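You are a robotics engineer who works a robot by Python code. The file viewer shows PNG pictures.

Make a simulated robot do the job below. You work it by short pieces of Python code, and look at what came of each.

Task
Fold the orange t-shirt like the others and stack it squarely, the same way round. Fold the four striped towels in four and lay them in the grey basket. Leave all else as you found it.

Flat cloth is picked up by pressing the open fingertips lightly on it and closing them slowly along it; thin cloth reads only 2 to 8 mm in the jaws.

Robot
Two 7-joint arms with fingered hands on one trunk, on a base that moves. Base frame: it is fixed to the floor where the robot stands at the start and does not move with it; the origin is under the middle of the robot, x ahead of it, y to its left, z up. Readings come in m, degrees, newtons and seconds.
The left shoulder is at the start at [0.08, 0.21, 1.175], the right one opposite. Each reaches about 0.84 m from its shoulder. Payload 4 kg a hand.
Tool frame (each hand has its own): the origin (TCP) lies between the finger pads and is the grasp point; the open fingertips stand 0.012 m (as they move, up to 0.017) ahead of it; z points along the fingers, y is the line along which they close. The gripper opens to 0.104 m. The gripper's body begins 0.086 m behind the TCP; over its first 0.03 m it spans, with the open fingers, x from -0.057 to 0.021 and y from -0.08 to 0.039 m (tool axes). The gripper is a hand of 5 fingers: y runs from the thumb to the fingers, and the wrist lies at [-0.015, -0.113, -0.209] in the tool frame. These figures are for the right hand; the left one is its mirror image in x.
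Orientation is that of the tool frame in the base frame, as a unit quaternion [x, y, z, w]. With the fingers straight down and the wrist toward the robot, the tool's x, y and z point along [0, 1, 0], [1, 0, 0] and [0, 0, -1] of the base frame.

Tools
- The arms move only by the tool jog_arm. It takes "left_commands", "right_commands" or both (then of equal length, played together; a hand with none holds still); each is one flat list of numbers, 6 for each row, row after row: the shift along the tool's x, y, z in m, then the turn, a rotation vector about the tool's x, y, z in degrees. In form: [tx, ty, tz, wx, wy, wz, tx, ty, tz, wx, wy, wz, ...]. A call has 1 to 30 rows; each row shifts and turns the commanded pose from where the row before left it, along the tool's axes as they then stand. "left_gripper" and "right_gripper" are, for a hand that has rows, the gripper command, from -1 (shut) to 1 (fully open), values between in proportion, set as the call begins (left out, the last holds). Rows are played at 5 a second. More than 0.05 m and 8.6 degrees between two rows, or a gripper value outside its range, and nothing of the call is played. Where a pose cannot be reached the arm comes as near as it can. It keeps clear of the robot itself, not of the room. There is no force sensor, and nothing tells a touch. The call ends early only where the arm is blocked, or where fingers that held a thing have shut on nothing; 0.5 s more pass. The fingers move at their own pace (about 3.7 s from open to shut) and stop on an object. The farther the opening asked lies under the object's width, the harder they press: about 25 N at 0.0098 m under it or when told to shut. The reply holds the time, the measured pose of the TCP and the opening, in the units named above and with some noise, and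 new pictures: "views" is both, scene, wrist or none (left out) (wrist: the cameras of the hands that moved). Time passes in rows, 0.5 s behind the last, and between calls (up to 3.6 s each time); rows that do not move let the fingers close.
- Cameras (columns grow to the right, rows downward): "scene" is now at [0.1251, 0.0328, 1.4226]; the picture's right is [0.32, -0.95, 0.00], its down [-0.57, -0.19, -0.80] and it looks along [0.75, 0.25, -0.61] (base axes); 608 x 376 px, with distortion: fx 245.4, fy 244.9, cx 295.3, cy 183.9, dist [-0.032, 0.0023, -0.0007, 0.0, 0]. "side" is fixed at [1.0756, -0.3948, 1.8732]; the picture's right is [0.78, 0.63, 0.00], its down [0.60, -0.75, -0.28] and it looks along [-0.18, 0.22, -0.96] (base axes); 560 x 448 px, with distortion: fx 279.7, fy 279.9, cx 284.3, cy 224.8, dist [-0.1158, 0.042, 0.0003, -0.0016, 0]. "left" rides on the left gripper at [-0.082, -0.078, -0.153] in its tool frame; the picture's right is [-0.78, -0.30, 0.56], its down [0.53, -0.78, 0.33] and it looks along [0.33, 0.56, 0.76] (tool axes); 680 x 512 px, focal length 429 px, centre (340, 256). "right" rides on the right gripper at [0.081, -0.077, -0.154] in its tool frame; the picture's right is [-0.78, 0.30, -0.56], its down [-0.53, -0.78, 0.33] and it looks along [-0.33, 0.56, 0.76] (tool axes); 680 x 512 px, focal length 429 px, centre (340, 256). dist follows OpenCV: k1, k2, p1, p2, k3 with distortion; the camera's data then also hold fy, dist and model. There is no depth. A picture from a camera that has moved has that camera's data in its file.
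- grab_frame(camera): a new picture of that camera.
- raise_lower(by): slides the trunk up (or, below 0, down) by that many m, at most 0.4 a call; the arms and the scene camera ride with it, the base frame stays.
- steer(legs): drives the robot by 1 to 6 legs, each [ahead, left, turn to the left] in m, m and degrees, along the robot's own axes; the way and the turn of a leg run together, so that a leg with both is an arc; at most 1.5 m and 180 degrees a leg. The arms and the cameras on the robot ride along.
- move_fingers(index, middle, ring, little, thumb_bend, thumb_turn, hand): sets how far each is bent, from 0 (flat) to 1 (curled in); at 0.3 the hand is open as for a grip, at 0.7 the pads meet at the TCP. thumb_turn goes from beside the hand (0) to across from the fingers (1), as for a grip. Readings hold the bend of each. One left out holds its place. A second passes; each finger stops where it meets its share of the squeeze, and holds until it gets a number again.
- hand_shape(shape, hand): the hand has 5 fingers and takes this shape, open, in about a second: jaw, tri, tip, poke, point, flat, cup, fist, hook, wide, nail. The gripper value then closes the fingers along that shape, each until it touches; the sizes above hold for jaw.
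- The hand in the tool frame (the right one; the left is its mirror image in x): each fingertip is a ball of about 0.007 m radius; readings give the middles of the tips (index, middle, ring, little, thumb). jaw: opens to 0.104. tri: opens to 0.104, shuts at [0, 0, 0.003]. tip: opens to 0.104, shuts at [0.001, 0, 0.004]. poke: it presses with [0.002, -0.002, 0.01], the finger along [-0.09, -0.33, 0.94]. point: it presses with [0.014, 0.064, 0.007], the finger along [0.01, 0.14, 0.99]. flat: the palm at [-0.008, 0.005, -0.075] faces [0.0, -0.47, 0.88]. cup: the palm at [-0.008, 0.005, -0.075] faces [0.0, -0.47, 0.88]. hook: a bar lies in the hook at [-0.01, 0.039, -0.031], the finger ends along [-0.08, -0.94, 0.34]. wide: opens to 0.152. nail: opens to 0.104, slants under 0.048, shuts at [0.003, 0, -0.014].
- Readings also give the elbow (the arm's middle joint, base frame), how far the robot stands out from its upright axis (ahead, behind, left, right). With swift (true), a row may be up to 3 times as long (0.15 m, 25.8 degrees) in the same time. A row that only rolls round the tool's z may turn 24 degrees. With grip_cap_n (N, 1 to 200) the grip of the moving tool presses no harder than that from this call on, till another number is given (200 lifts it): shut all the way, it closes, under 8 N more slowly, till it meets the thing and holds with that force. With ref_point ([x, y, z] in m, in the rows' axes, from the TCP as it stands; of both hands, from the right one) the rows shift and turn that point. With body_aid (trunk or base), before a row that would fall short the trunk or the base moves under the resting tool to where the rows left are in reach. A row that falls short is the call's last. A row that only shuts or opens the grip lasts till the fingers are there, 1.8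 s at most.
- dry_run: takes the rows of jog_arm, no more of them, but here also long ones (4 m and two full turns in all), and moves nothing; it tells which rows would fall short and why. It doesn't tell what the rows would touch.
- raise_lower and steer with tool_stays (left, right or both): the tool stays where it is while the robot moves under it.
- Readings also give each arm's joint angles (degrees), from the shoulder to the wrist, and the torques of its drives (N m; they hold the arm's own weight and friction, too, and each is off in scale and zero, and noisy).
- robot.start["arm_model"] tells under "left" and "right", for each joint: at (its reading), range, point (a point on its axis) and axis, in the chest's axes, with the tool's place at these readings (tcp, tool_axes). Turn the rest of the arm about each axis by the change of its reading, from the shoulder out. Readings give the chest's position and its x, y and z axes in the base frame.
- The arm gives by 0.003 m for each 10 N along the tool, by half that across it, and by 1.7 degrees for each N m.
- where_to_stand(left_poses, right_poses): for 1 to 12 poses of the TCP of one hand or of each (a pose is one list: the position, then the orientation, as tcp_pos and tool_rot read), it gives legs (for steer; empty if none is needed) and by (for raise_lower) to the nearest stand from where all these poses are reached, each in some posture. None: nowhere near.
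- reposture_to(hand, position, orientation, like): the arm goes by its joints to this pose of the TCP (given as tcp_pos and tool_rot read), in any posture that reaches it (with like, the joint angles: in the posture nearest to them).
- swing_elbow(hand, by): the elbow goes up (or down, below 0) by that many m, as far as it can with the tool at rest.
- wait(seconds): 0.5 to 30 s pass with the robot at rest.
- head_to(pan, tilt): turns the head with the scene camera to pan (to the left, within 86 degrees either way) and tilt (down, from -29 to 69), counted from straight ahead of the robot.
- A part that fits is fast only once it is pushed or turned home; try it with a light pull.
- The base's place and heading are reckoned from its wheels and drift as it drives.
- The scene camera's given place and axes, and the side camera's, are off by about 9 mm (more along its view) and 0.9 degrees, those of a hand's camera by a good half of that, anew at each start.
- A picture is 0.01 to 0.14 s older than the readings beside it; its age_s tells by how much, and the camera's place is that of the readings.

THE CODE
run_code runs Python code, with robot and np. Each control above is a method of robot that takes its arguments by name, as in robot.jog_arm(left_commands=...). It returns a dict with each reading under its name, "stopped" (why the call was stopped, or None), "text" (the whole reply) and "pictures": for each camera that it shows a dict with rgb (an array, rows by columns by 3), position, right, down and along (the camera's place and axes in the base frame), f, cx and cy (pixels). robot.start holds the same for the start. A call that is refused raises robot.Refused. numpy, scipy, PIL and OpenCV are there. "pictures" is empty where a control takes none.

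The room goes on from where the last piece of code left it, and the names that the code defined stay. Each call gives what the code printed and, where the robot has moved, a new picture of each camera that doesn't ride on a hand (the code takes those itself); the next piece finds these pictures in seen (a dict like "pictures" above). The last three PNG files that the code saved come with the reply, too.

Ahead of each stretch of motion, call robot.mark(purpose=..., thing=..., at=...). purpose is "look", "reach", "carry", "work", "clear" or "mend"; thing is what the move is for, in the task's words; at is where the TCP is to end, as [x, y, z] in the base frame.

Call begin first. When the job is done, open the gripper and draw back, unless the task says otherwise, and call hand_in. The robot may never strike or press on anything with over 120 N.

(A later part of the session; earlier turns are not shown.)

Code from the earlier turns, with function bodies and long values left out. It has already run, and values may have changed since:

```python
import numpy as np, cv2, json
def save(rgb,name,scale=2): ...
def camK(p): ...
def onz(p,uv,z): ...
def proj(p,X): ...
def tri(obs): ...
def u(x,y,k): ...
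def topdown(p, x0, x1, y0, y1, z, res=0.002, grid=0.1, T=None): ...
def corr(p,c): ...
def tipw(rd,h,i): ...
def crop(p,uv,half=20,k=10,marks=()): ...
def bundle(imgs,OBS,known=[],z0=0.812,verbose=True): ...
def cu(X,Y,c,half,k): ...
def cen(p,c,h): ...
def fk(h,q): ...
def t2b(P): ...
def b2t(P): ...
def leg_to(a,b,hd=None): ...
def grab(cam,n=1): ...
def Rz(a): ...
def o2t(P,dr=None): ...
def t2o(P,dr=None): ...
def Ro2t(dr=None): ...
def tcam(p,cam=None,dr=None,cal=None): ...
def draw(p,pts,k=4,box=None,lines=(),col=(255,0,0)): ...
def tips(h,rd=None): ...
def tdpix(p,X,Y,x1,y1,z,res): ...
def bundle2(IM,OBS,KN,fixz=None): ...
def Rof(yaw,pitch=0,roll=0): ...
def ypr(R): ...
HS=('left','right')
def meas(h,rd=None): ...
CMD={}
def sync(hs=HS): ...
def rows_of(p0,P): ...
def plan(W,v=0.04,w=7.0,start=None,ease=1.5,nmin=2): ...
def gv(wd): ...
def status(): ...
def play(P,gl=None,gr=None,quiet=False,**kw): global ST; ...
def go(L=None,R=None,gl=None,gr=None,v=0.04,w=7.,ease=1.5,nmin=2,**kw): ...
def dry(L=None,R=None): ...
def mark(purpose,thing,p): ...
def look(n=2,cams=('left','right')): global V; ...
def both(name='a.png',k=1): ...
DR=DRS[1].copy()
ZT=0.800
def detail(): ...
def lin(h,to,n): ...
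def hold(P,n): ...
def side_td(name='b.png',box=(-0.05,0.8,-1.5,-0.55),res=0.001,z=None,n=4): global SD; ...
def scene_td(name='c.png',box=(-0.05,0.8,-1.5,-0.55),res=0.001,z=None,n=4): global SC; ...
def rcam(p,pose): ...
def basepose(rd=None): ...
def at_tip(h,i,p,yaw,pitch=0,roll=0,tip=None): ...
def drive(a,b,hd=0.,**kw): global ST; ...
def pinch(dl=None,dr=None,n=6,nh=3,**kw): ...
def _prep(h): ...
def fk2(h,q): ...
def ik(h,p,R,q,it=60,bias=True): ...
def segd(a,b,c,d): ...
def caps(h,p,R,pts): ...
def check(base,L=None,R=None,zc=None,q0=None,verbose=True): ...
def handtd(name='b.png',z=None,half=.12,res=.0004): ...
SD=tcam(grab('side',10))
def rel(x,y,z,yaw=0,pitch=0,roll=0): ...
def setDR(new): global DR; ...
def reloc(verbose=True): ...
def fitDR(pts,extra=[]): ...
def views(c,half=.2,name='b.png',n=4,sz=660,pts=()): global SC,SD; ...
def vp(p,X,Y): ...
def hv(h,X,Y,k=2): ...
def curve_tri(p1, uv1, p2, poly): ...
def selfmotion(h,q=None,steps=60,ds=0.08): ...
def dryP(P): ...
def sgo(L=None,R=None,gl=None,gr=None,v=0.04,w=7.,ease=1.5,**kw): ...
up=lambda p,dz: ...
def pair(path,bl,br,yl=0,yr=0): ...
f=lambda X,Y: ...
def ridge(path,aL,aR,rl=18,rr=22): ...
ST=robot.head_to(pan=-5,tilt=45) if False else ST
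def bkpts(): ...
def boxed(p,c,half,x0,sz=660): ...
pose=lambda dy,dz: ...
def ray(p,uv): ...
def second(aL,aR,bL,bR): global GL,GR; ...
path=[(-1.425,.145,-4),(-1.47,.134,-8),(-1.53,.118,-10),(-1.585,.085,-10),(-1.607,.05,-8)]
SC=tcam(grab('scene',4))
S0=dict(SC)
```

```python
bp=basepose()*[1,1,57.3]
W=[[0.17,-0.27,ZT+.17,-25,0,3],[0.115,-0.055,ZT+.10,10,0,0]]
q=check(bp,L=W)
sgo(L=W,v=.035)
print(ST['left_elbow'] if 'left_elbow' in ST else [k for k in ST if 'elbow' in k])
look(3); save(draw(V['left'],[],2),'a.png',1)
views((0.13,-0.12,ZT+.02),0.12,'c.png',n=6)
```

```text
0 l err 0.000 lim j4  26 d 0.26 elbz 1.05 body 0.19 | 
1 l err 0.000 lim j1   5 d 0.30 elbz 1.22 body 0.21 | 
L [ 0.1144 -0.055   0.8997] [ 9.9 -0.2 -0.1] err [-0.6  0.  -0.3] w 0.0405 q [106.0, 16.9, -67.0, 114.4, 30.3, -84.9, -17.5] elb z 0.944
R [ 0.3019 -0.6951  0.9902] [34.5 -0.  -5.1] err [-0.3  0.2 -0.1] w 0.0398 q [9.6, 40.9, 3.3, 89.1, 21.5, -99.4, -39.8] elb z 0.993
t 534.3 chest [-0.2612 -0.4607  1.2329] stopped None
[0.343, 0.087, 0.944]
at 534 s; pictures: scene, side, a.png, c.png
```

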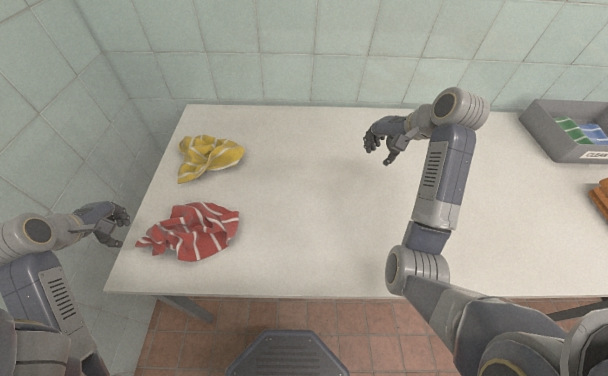

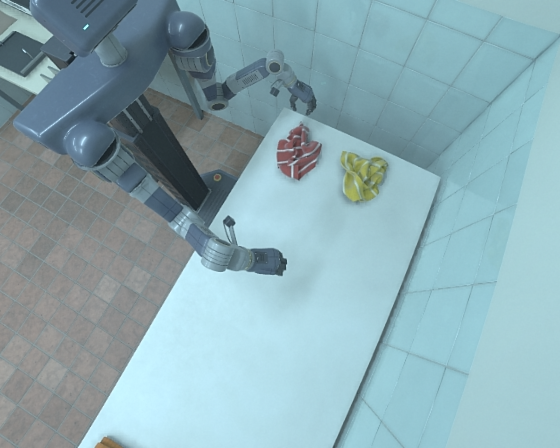

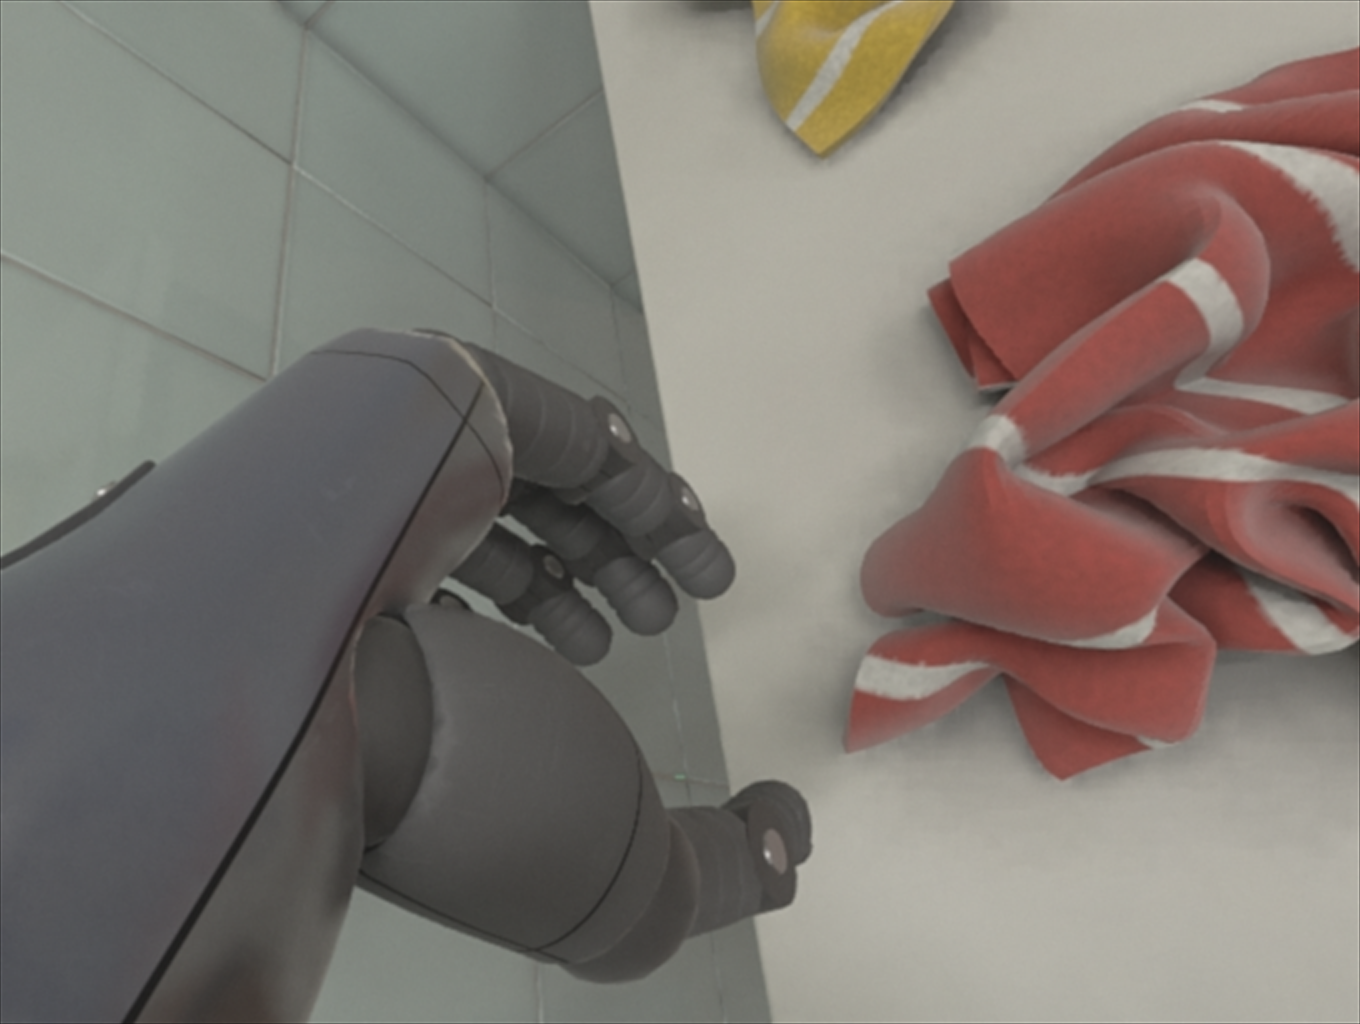

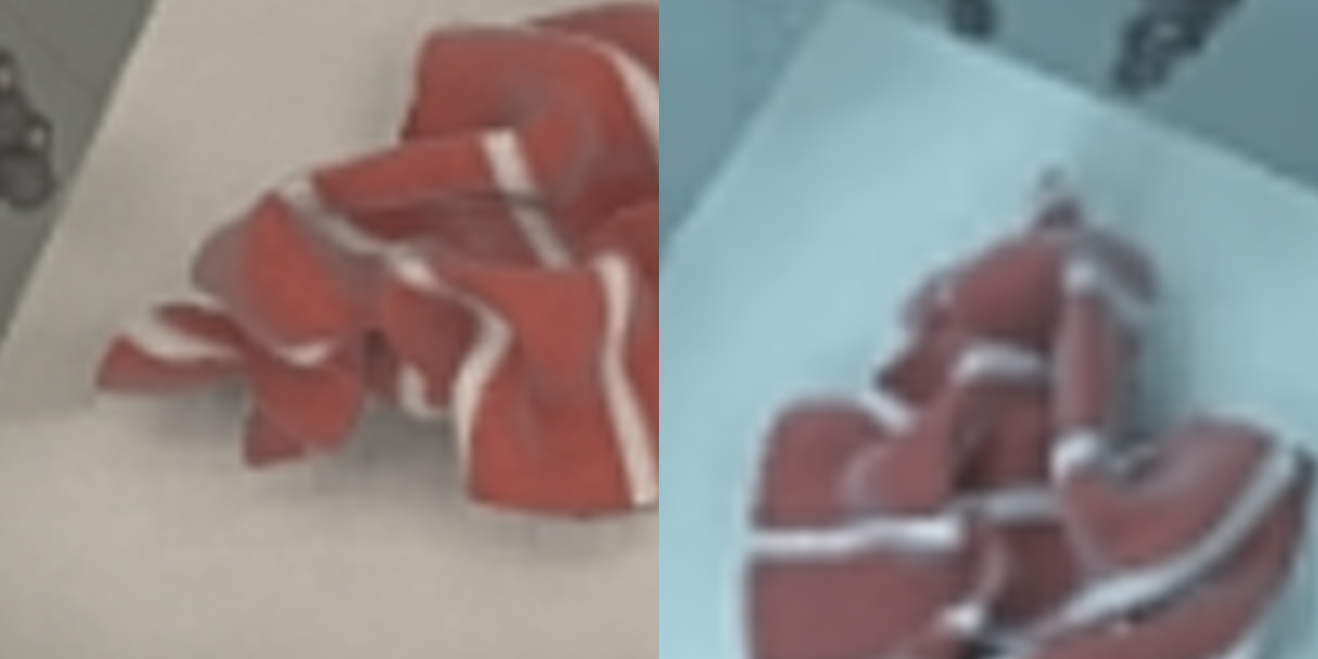

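```python
for nm,a,b,c in [('Q1',(97,385),(847,752),(1047,180)),('stripe end',(128,325),(860,674),None),('top',(160,306),(885,637),None),('short edge',(240,375),(1003,676),None),('Q2',(247,465),(1063,779),None),('Q2 stripe',(313,458),(1160,745),None),('lobe',(193,270),(862,575),None)]:
    print(nm,tri([vp(SC,*a),hv('left',*b)]), tri([vp(SD,*c),hv('left',*b)]) if c else '')
```

```text
Q1 (array([ 0.1132, -0.0483,  0.8206]), [0.0001, 0.0001]) (array([ 0.1133, -0.0478,  0.8142]), [0.0022, 0.0022])
stripe end (array([ 0.125 , -0.065 ,  0.8418]), [0.0009, 0.0009]) 
top (array([ 0.1299, -0.0754,  0.8463]), [0.0014, 0.0014]) 
short edge (array([ 0.1173, -0.0949,  0.8246]), [0.0016, 0.0016]) 
Q2 (array([ 0.0936, -0.0973,  0.8083]), [0.0005, 0.0005]) 
Q2 stripe (array([ 0.0939, -0.1215,  0.8159]), [0.0011, 0.0011]) 
lobe (array([ 0.153 , -0.069 ,  0.8285]), [0.0035, 0.0035])
at 534 s; pictures: none, as the robot has not moved
```

```python
GL=[0.116,-0.066,ZT+.031,3,-8,-24]
W=[[0.113,-0.03,ZT+.06,5,-6,-18],[0.114,-0.038,ZT+.038,3,-8,-24],GL]
q=check(bp,L=W)
q=check(bp,L=[[0.15,0.0,ZT+.15,0,0,-20]]*3,R=[[0.1,-0.115,ZT+.012,50,2,0],[0.1,-0.115,ZT+.012,70,2,10],[0.1,-0.115,ZT+.012,25,2,15]])
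mark('reach','red towel corner',GL)
sgo(L=W,gl=.026,v=[.02,.012,.008])
print(tips('left'))
look(2); save(draw(V['left'],tips('left'),4,(280,220,560,440)),'a.png',1)
views((0.12,-0.08,ZT+.02),0.08,'c.png',n=4)
```

```text
0 l err 0.000 lim j6  17 d 0.39 elbz 0.94 body 0.30 | 
1 l err 0.000 lim j6  16 d 0.42 elbz 0.95 body 0.33 | 
2 l err 0.000 lim j6  17 d 0.41 elbz 0.94 body 0.31 | 
0 l err 0.000 lim j6  16 d 0.42 elbz 0.98 body 0.31 | r err 0.000 lim j4  37 d 0.55 elbz 1.02 body 0.24 | gap 0.050
1 l err 0.000 lim j6  16 d 0.42 elbz 0.98 body 0.31 | r err 0.000 lim j4  31 d 0.56 elbz 1.03 body 0.29 | gap 0.088
2 l err 0.000 lim j6  16 d 0.42 elbz 0.98 body 0.31 | r err 0.000 lim j4  42 d 0.54 elbz 1.01 body 0.23 | gap 0.056
L [ 0.1156 -0.0661  0.831 ] [  3.   -8.2 -24. ] err [-0.4 -0.1 -0. ] w 0.028 q [91.5, 20.8, -48.5, 88.8, 49.8, -89.5, -24.7] elb z 0.948
R [ 0.3021 -0.695   0.9905] [34.5 -0.  -5.1] err [-0.2  0.2  0.2] w 0.0398 q [9.6, 41.0, 3.3, 89.1, 21.5, -99.5, -39.8] elb z 0.993
t 536.6 chest [-0.2611 -0.4605  1.2326] stopped None
[[ 0.1362 -0.0719  0.8269]
 [ 0.1336 -0.0572  0.8203]
 [ 0.1341 -0.0398  0.817 ]
 [ 0.1347 -0.0208  0.8217]
 [ 0.0944 -0.0682  0.8312]]
at 537 s; pictures: scene, side, a.png, c.png
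```

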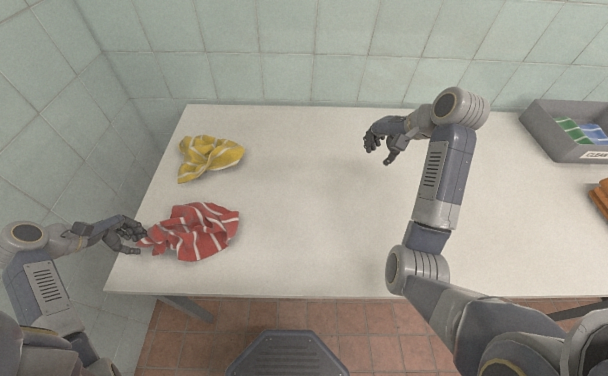

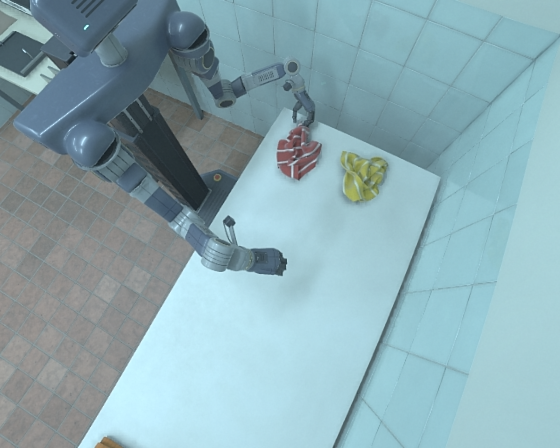

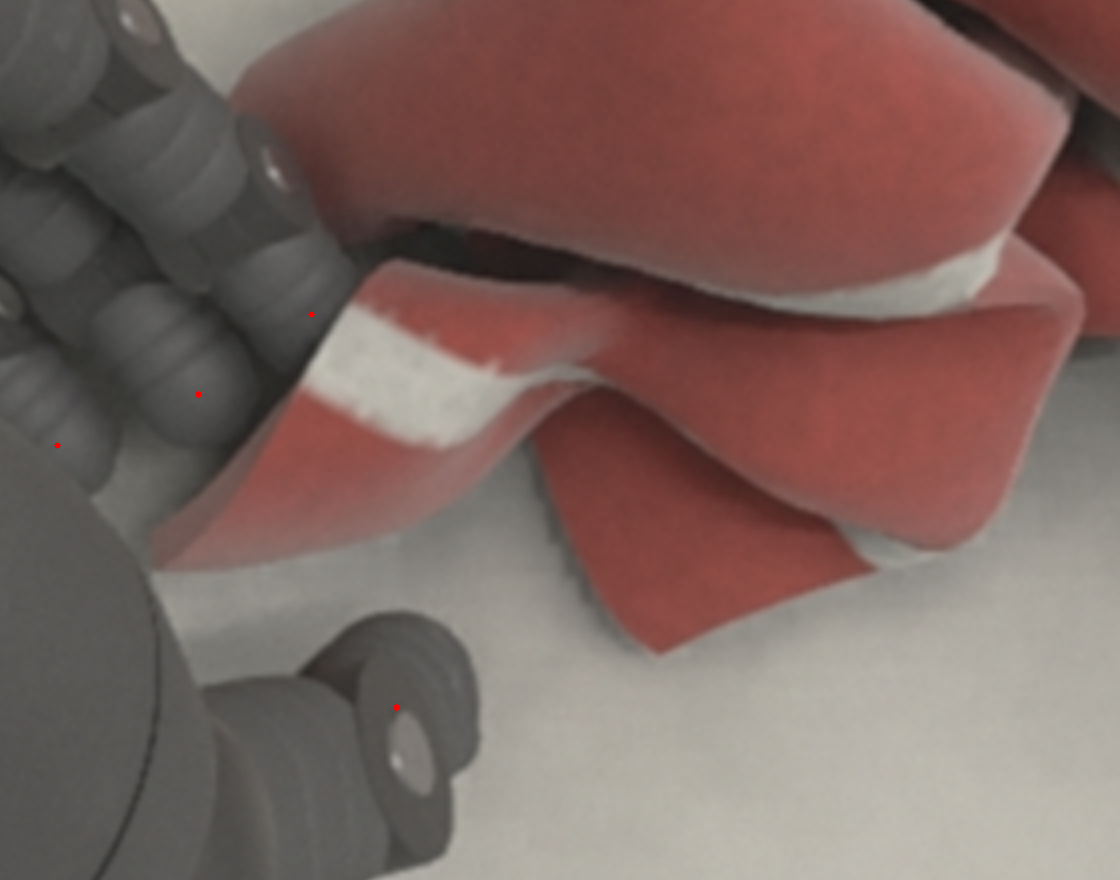

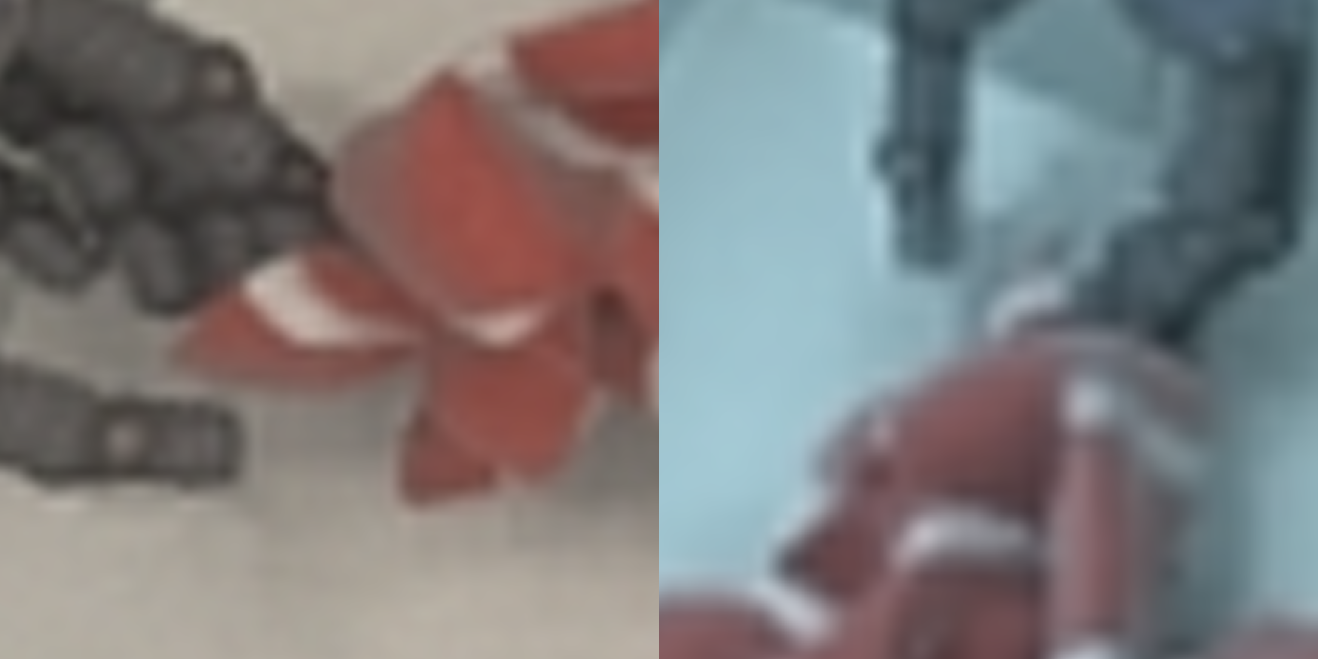

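```python
to=CMD['left'].copy(); to[0]+=.007; to[1]-=.004; to[2]+=.001
play({'left':hold(lin('left',to,5),2)},gl=0,quiet=True)
sgo(L=[[0.125,-0.05,ZT+.07,3,-4,-24],[0.14,-0.02,ZT+.125,0,3,-22]],v=.018)
look(2); save(draw(V['left'],tips('left'),2),'a.png',1)
views((0.13,-0.10,ZT+.03),0.13,'c.png',n=4)
```

```text
L [ 0.1392 -0.0205  0.925 ] [  0.1   2.8 -21.9] err [-0.8 -0.5  0. ] w 0.0 q [88.8, 32.7, -41.9, 89.8, 63.4, -91.4, -25.3] elb z 0.972
R [ 0.302  -0.6946  0.9905] [34.5 -0.1 -5.1] err [-0.2  0.6  0.2] w 0.0398 q [9.6, 41.0, 3.3, 89.1, 21.5, -99.5, -39.8] elb z 0.993
t 541.2 chest [-0.261  -0.4601  1.2328] stopped None
at 541 s; pictures: scene, side, a.png, c.png
```

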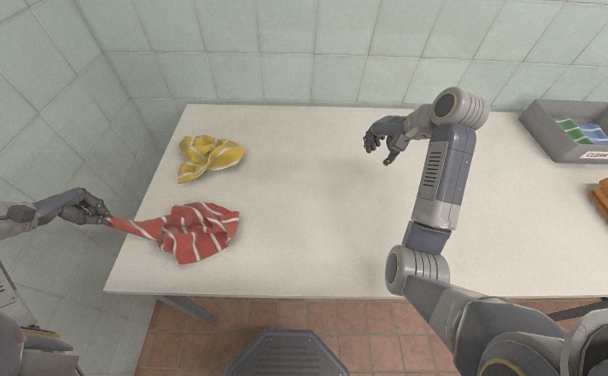

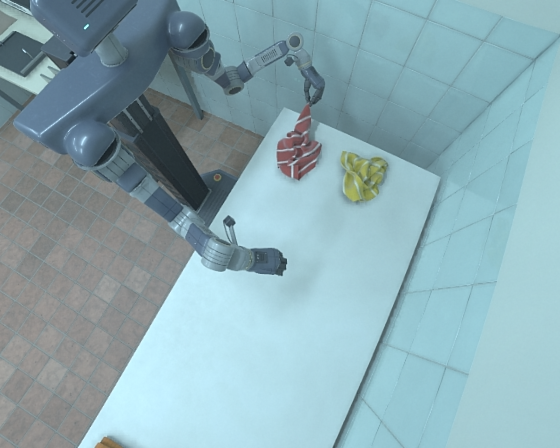

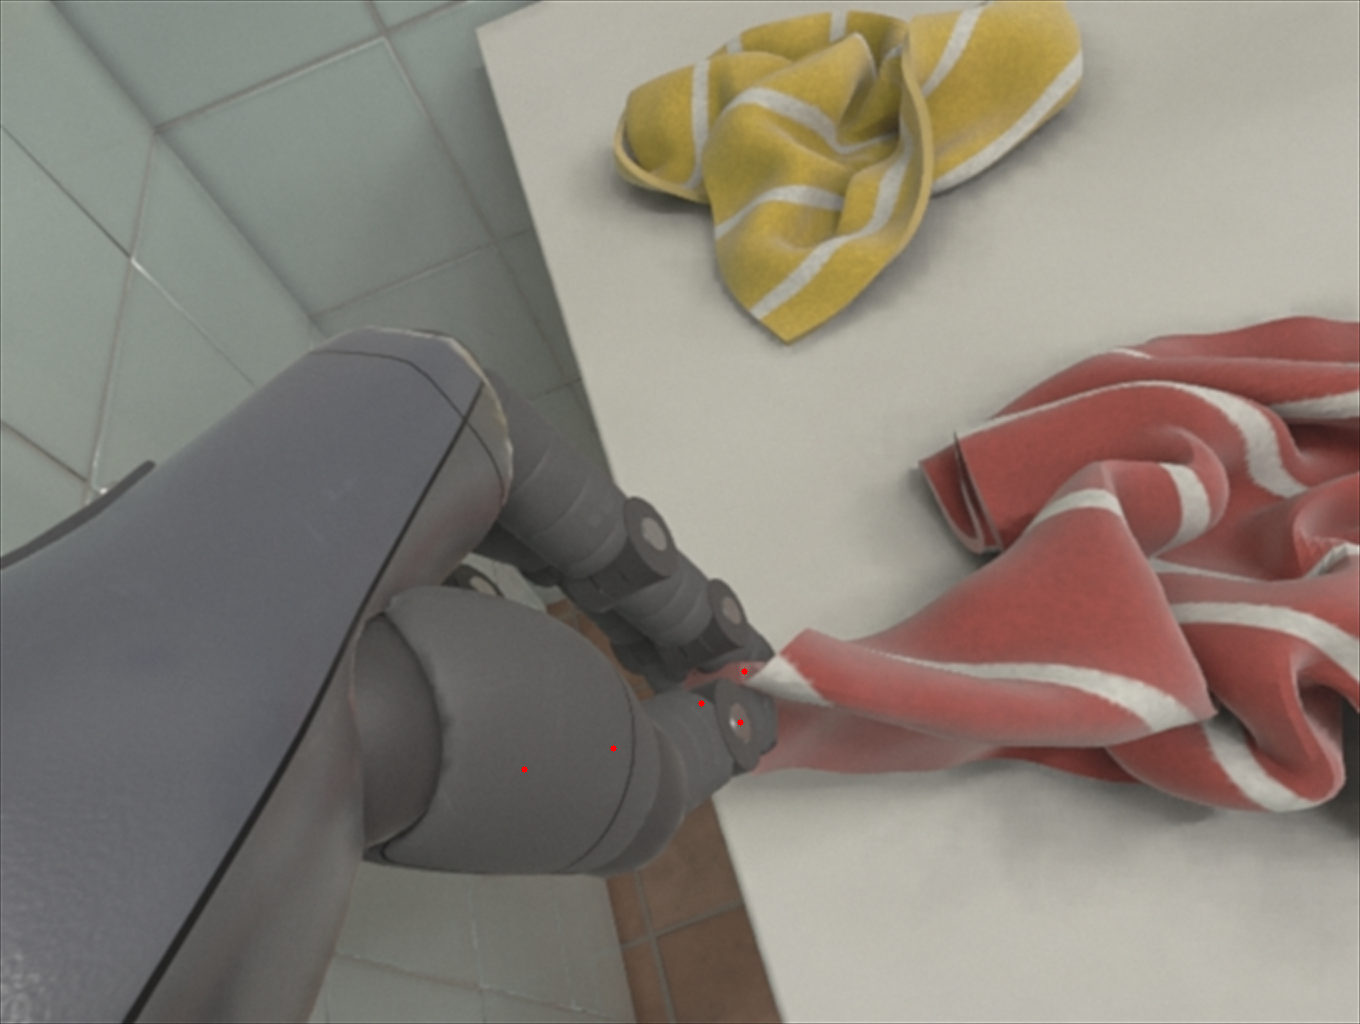

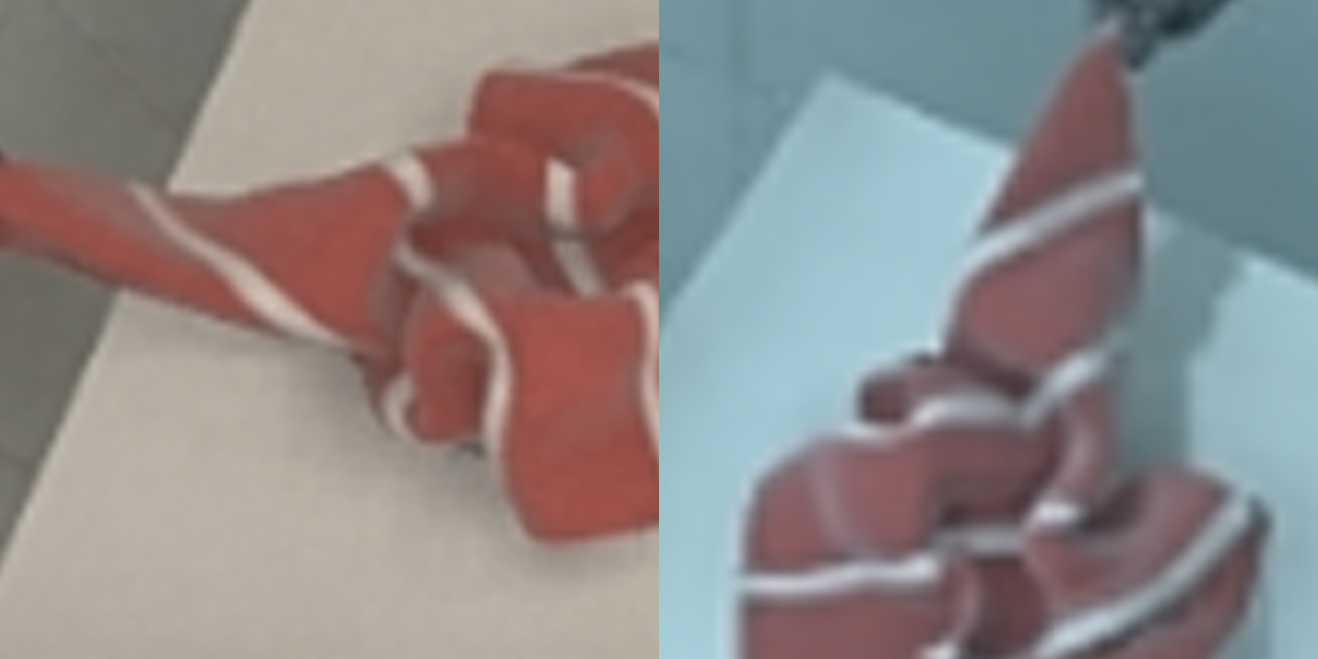

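```python
GR=[0.195,-0.300,ZT+.0135,84,6,0]
mark('reach','red towel second corner',GR)
W=[[0.24,-0.47,ZT+.13,62,3,-2],up(GR,.04)]
q=check(bp,R=W+[GR])
sgo(R=W,gr=.034,v=.035)
look(2); save(draw(V['right'],tips('right'),2),'a.png',1)
im=topdown(V['right'],.10,.28,-.38,-.20,ZT+.008,res=.00025,grid=.05)
for t in tips('right'): cv2.circle(im,(int((-.20-t[1])/.00025),int((.28-t[0])/.00025)),28,(0,0,255),1,cv2.LINE_AA)
save(im,'b.png',1)
```

```text
0 r err 0.000 lim j6  33 d 0.40 elbz 0.98 body 0.31 | 
1 r err 0.000 lim j6  51 d 0.49 elbz 0.99 body 0.33 | 
2 r err 0.000 lim j6  54 d 0.50 elbz 0.98 body 0.36 | 
L [ 0.1394 -0.0204  0.9244] [  0.1   2.8 -21.9] err [-0.6 -0.4 -0.6] w 0.0 q [88.8, 32.6, -42.0, 89.9, 63.3, -91.3, -25.3] elb z 0.972
R [ 0.1951 -0.2991  0.8533] [84.1  5.8 -0.1] err [ 0.1  0.9 -0.2] w 0.032 q [-25.0, 35.4, -12.6, 65.8, 39.3, -71.4, -50.2] elb z 0.977
t 544.5 chest [-0.2613 -0.4593  1.2328] stopped None
at 545 s; pictures: scene, side, a.png, b.png
```

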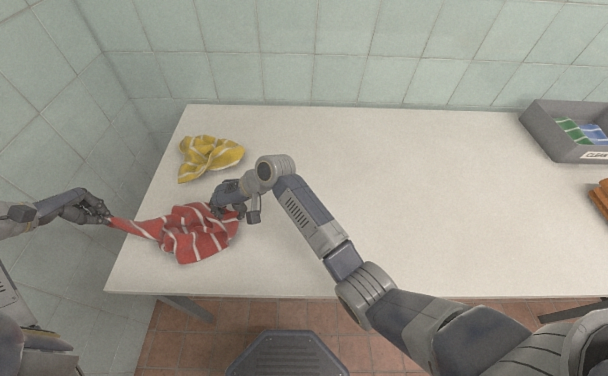

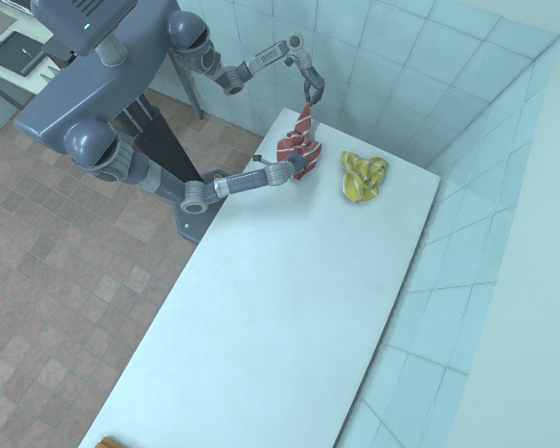

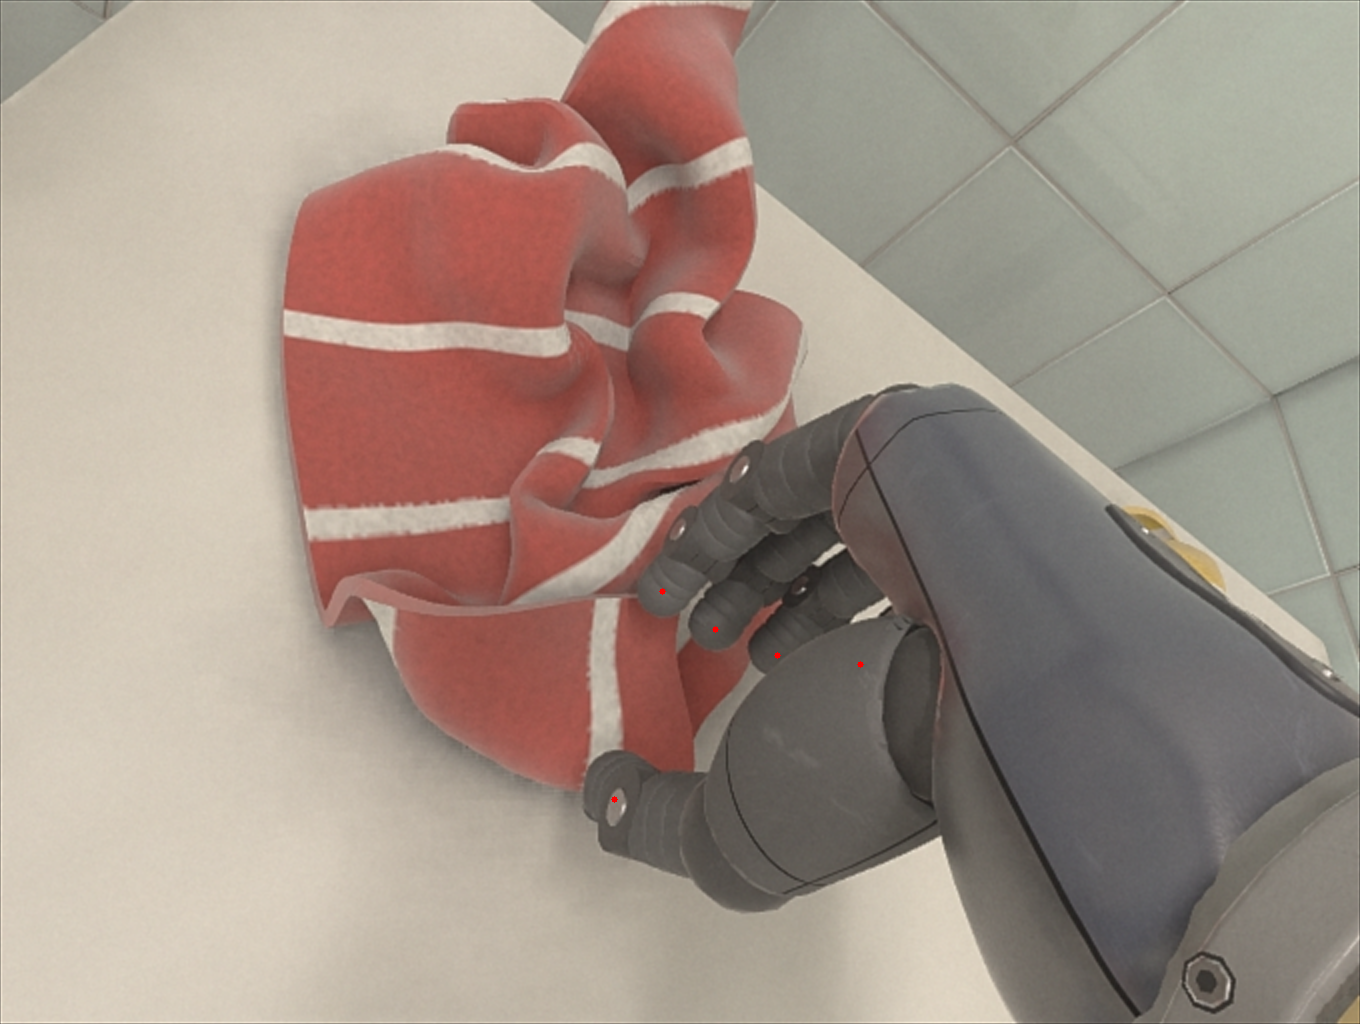

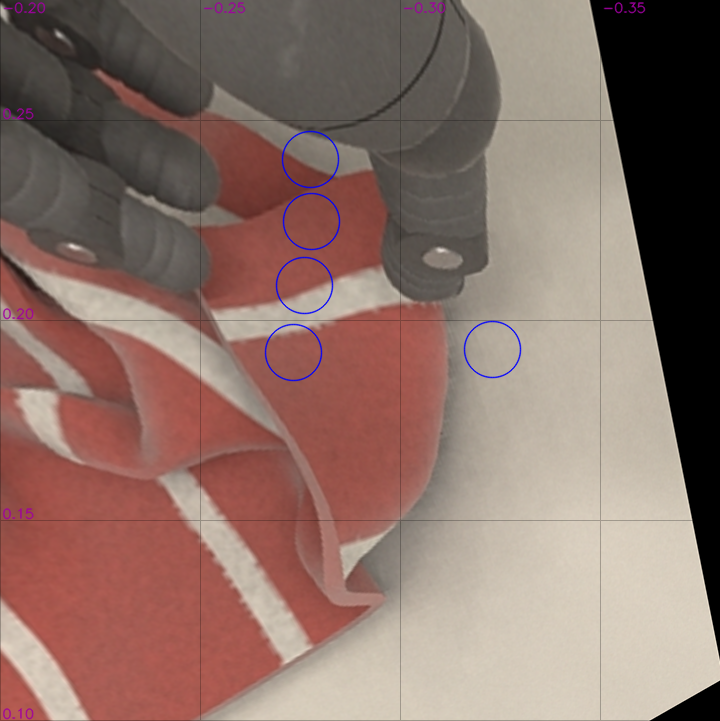

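```python
print('stripe end',tri([vp(S0,515,293),hv('right',607,595)]))
print('stripe at fold',tri([vp(S0,612,279),hv('right',603,745)]))
print('edge bend',tri([vp(S0,543,418),hv('right',365,575)]), tri([vp(S0,550,440),hv('right',330,625)]))
# overhead picture taken before (same towel end): rays through its measured top-down points
for nm,(a,b),s in [('P',(0.200,-0.253),(508,262)),('stripe end',(0.178,-0.262),(515,293)),('fold far',(0.232,-0.312),(618,235)),('stripe fold',(0.203,-0.315),(612,279))]:
    uv=proj(SD,np.array([a,b,ZT+.015])); print(nm,tri([(SD,uv),vp(S0,*s)]))
```

```text
stripe end (array([ 0.1804, -0.2773,  0.8442]), [0.0008, 0.0008])
stripe at fold (array([ 0.1625, -0.3329,  0.8929]), [0.0014, 0.0014])
edge bend (array([ 0.1289, -0.2927,  0.826 ]), [0.0036, 0.0036]) (array([ 0.133 , -0.2883,  0.7874]), [0.0017, 0.0017])
P (array([ 0.2032, -0.265 ,  0.833 ]), [0.0026, 0.0026])
stripe end (array([ 0.1829, -0.2748,  0.8386]), [0.001, 0.001])
fold far (array([ 0.2311, -0.3113,  0.8108]), [0.0011, 0.0011])
stripe fold (array([ 0.2031, -0.3145,  0.8152]), [0.0005, 0.0005])
at 545 s; pictures: none, as the robot has not moved
```

```python
GR=[0.189,-0.302,ZT+.016,86,8,0]
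sgo(R=[GR],gr=.028,v=.012,quiet=True)
pinch(None,0,n=6,nh=2,quiet=True)
sgo(R=[[0.19,-0.33,ZT+.08,80,10,0]],v=.02)
look(2); save(draw(V['right'],tips('right'),1.5),'a.png',1)
```

```text
L [ 0.1393 -0.0203  0.9244] [  0.1   2.8 -21.9] err [-0.7 -0.3 -0.6] w 0.0 q [88.8, 32.6, -42.0, 89.8, 63.3, -91.3, -25.3] elb z 0.972
R [ 0.1896 -0.3296  0.8797] [80.2  9.8 -0.1] err [-0.4  0.4 -0.3] w 0.0 q [-21.2, 29.6, -10.7, 77.6, 40.0, -74.4, -48.2] elb z 0.962
t 550.4 chest [-0.2614 -0.4594  1.2328] stopped None
at 551 s; pictures: scene, side, a.png
```

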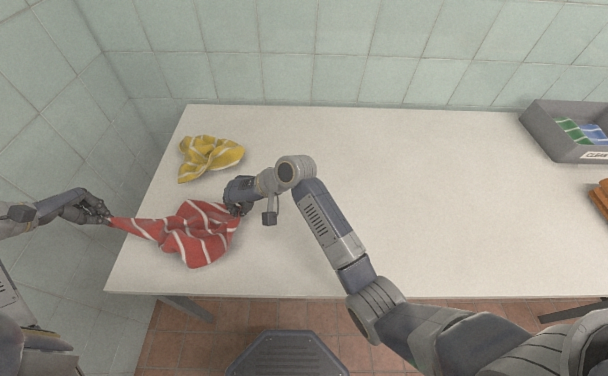

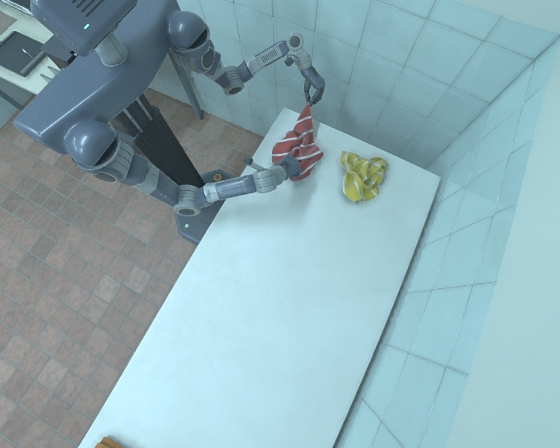

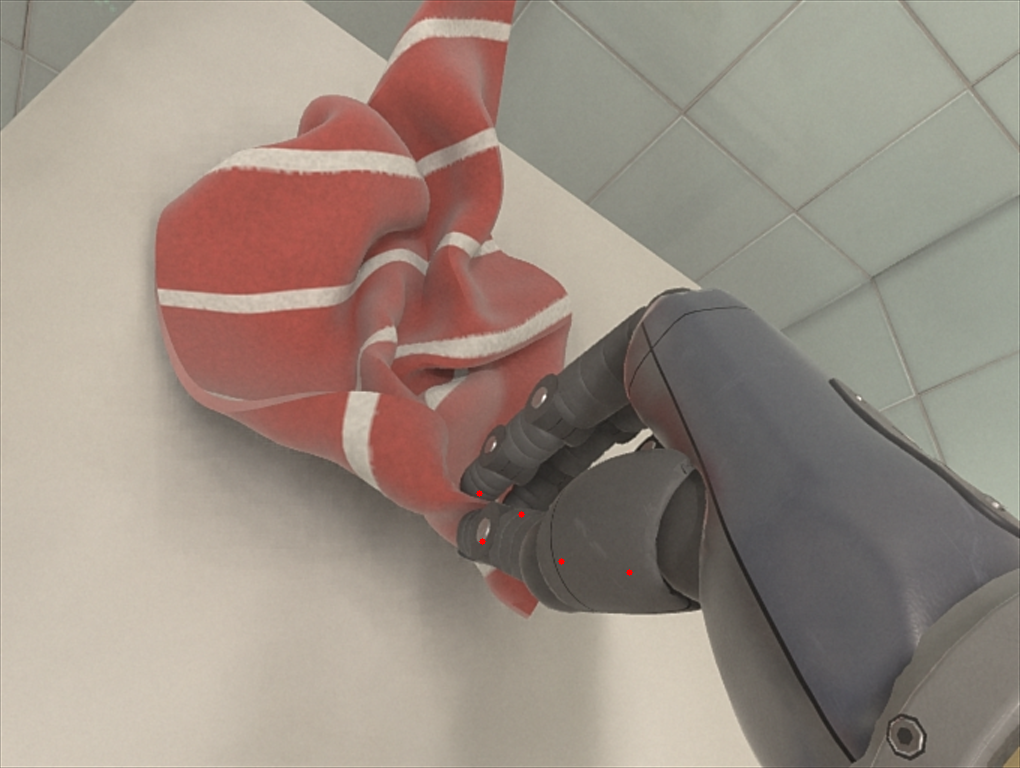

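```python
WL=[[0.17,-0.07,ZT+.24,0,10,-18],[0.23,-0.24,ZT+.33,0,20,-14],[0.38,-0.385,ZT+.33,0,25,-12]]
WR=[[0.2,-0.385,ZT+.23,62,14,4],[0.24,-0.557,ZT+.33,38,20,10],[0.38,-0.703,ZT+.33,20,25,12]]
P=plan({'left':WL,'right':WR},v=.028); print(np.linalg.norm(P['left'][:,:3]-P['right'][:,:3],axis=1).round(3))
q=check(bp,L=WL,R=WR)
mark('carry','red towel',WL[-1])
assert dryP(P); play(P)
```

```text
[0.317 0.316 0.316 0.316 0.316 0.316 0.317 0.317 0.317 0.317 0.317 0.317 0.317 0.317 0.317 0.317 0.318 0.318 0.318 0.318 0.318 0.318]
0 l err 0.000 lim j6  19 d 0.34 elbz 0.99 body 0.24 | r err 0.000 lim j6  37 d 0.36 elbz 1.01 body 0.24 | gap 0.254
1 l err 0.000 lim j4  25 d 0.26 elbz 1.05 body 0.17 | r err 0.000 lim j6  40 d 0.32 elbz 1.07 body 0.24 | gap 0.259
2 l err 0.000 lim j6  39 d 0.39 elbz 1.04 body 0.30 | r err 0.000 lim j6  43 d 0.44 elbz 1.06 body 0.35 | gap 0.225
L [ 0.3798 -0.3856  1.1295] [  0.   25.2 -12.2] err [-0.2 -0.6 -0.5] w 0.0 q [24.9, 63.0, -52.9, 94.4, 22.5, -72.2, 46.2] elb z 1.0851
R [ 0.3803 -0.7028  1.1293] [20.1 24.8 11.9] err [ 0.3  0.2 -0.7] w 0.0 q [10.9, 55.4, 14.1, 80.1, 35.4, -90.2, -27.4] elb z 1.046
t 556.2 chest [-0.2597 -0.4613  1.2323] stopped None
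at 557 s; pictures: scene, side
```

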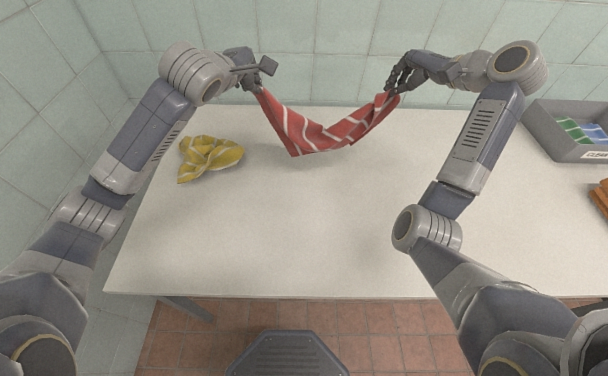

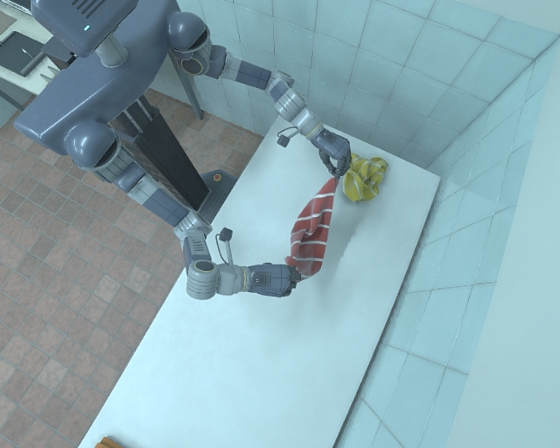

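```python
look(1); save(np.hstack([draw(V[h],tips(h),1) for h in HS]),'a.png',1)
views((0.38,-0.54,ZT+.2),0.26,'c.png',n=1)
```

```text
at 558 s; pictures: a.png, c.png
```

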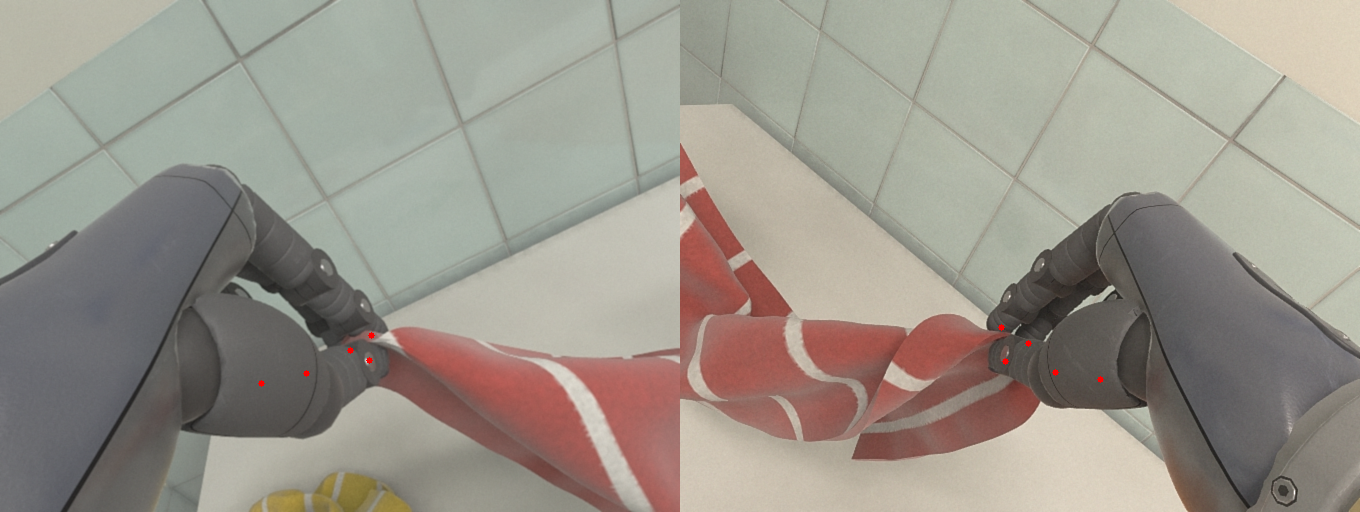

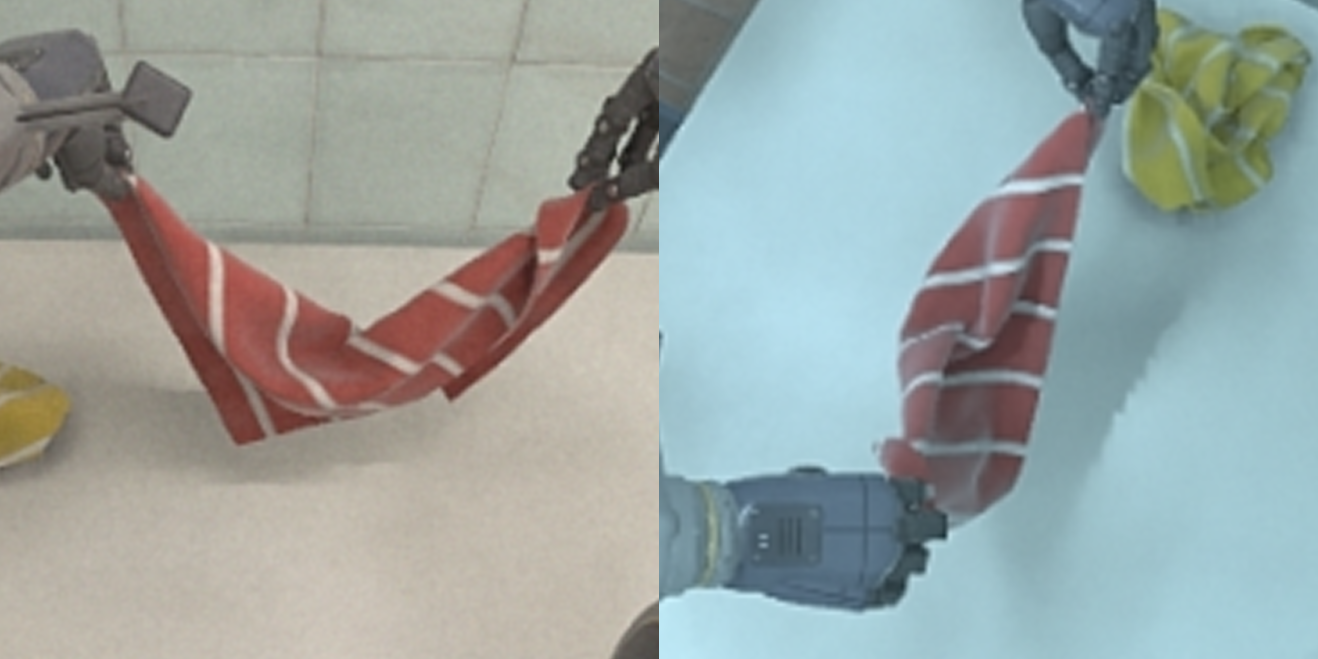

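```python
mark('work','red towel',[0.43,-0.39,ZT+.3])
sgo(L=[[0.44,-0.39,ZT+.30,-5,25,-18]],R=[[0.44,-0.772,ZT+.30,20,25,18]],v=.012)
```

```text
L [ 0.4399 -0.3904  1.099 ] [ -4.8  25.  -18.1] err [-0.1 -0.4 -1. ] w 0.0 q [24.0, 62.7, -51.2, 77.7, 34.9, -53.7, 33.8] elb z 1.084
R [ 0.4399 -0.7719  1.1002] [19.9 25.1 17.8] err [-0.1  0.1  0.2] w 0.0 q [19.0, 66.1, 17.3, 49.2, 41.0, -82.9, -42.1] elb z 1.094
t 560.4 chest [-0.2595 -0.4615  1.2329] stopped None
at 561 s; pictures: scene, side
```

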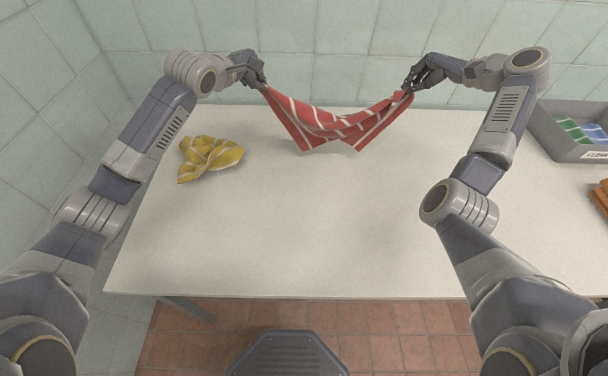

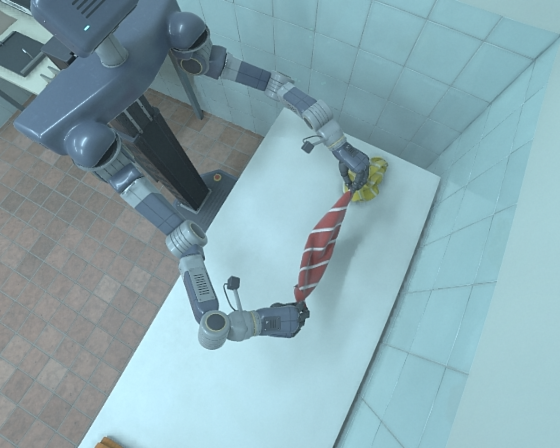

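```python
look(1); save(np.hstack([draw(V[h],tips(h),1) for h in HS]),'a.png',1)
views((0.44,-0.58,ZT+.17),0.26,'c.png',n=1)
```

```text
at 563 s; pictures: a.png, c.png
```

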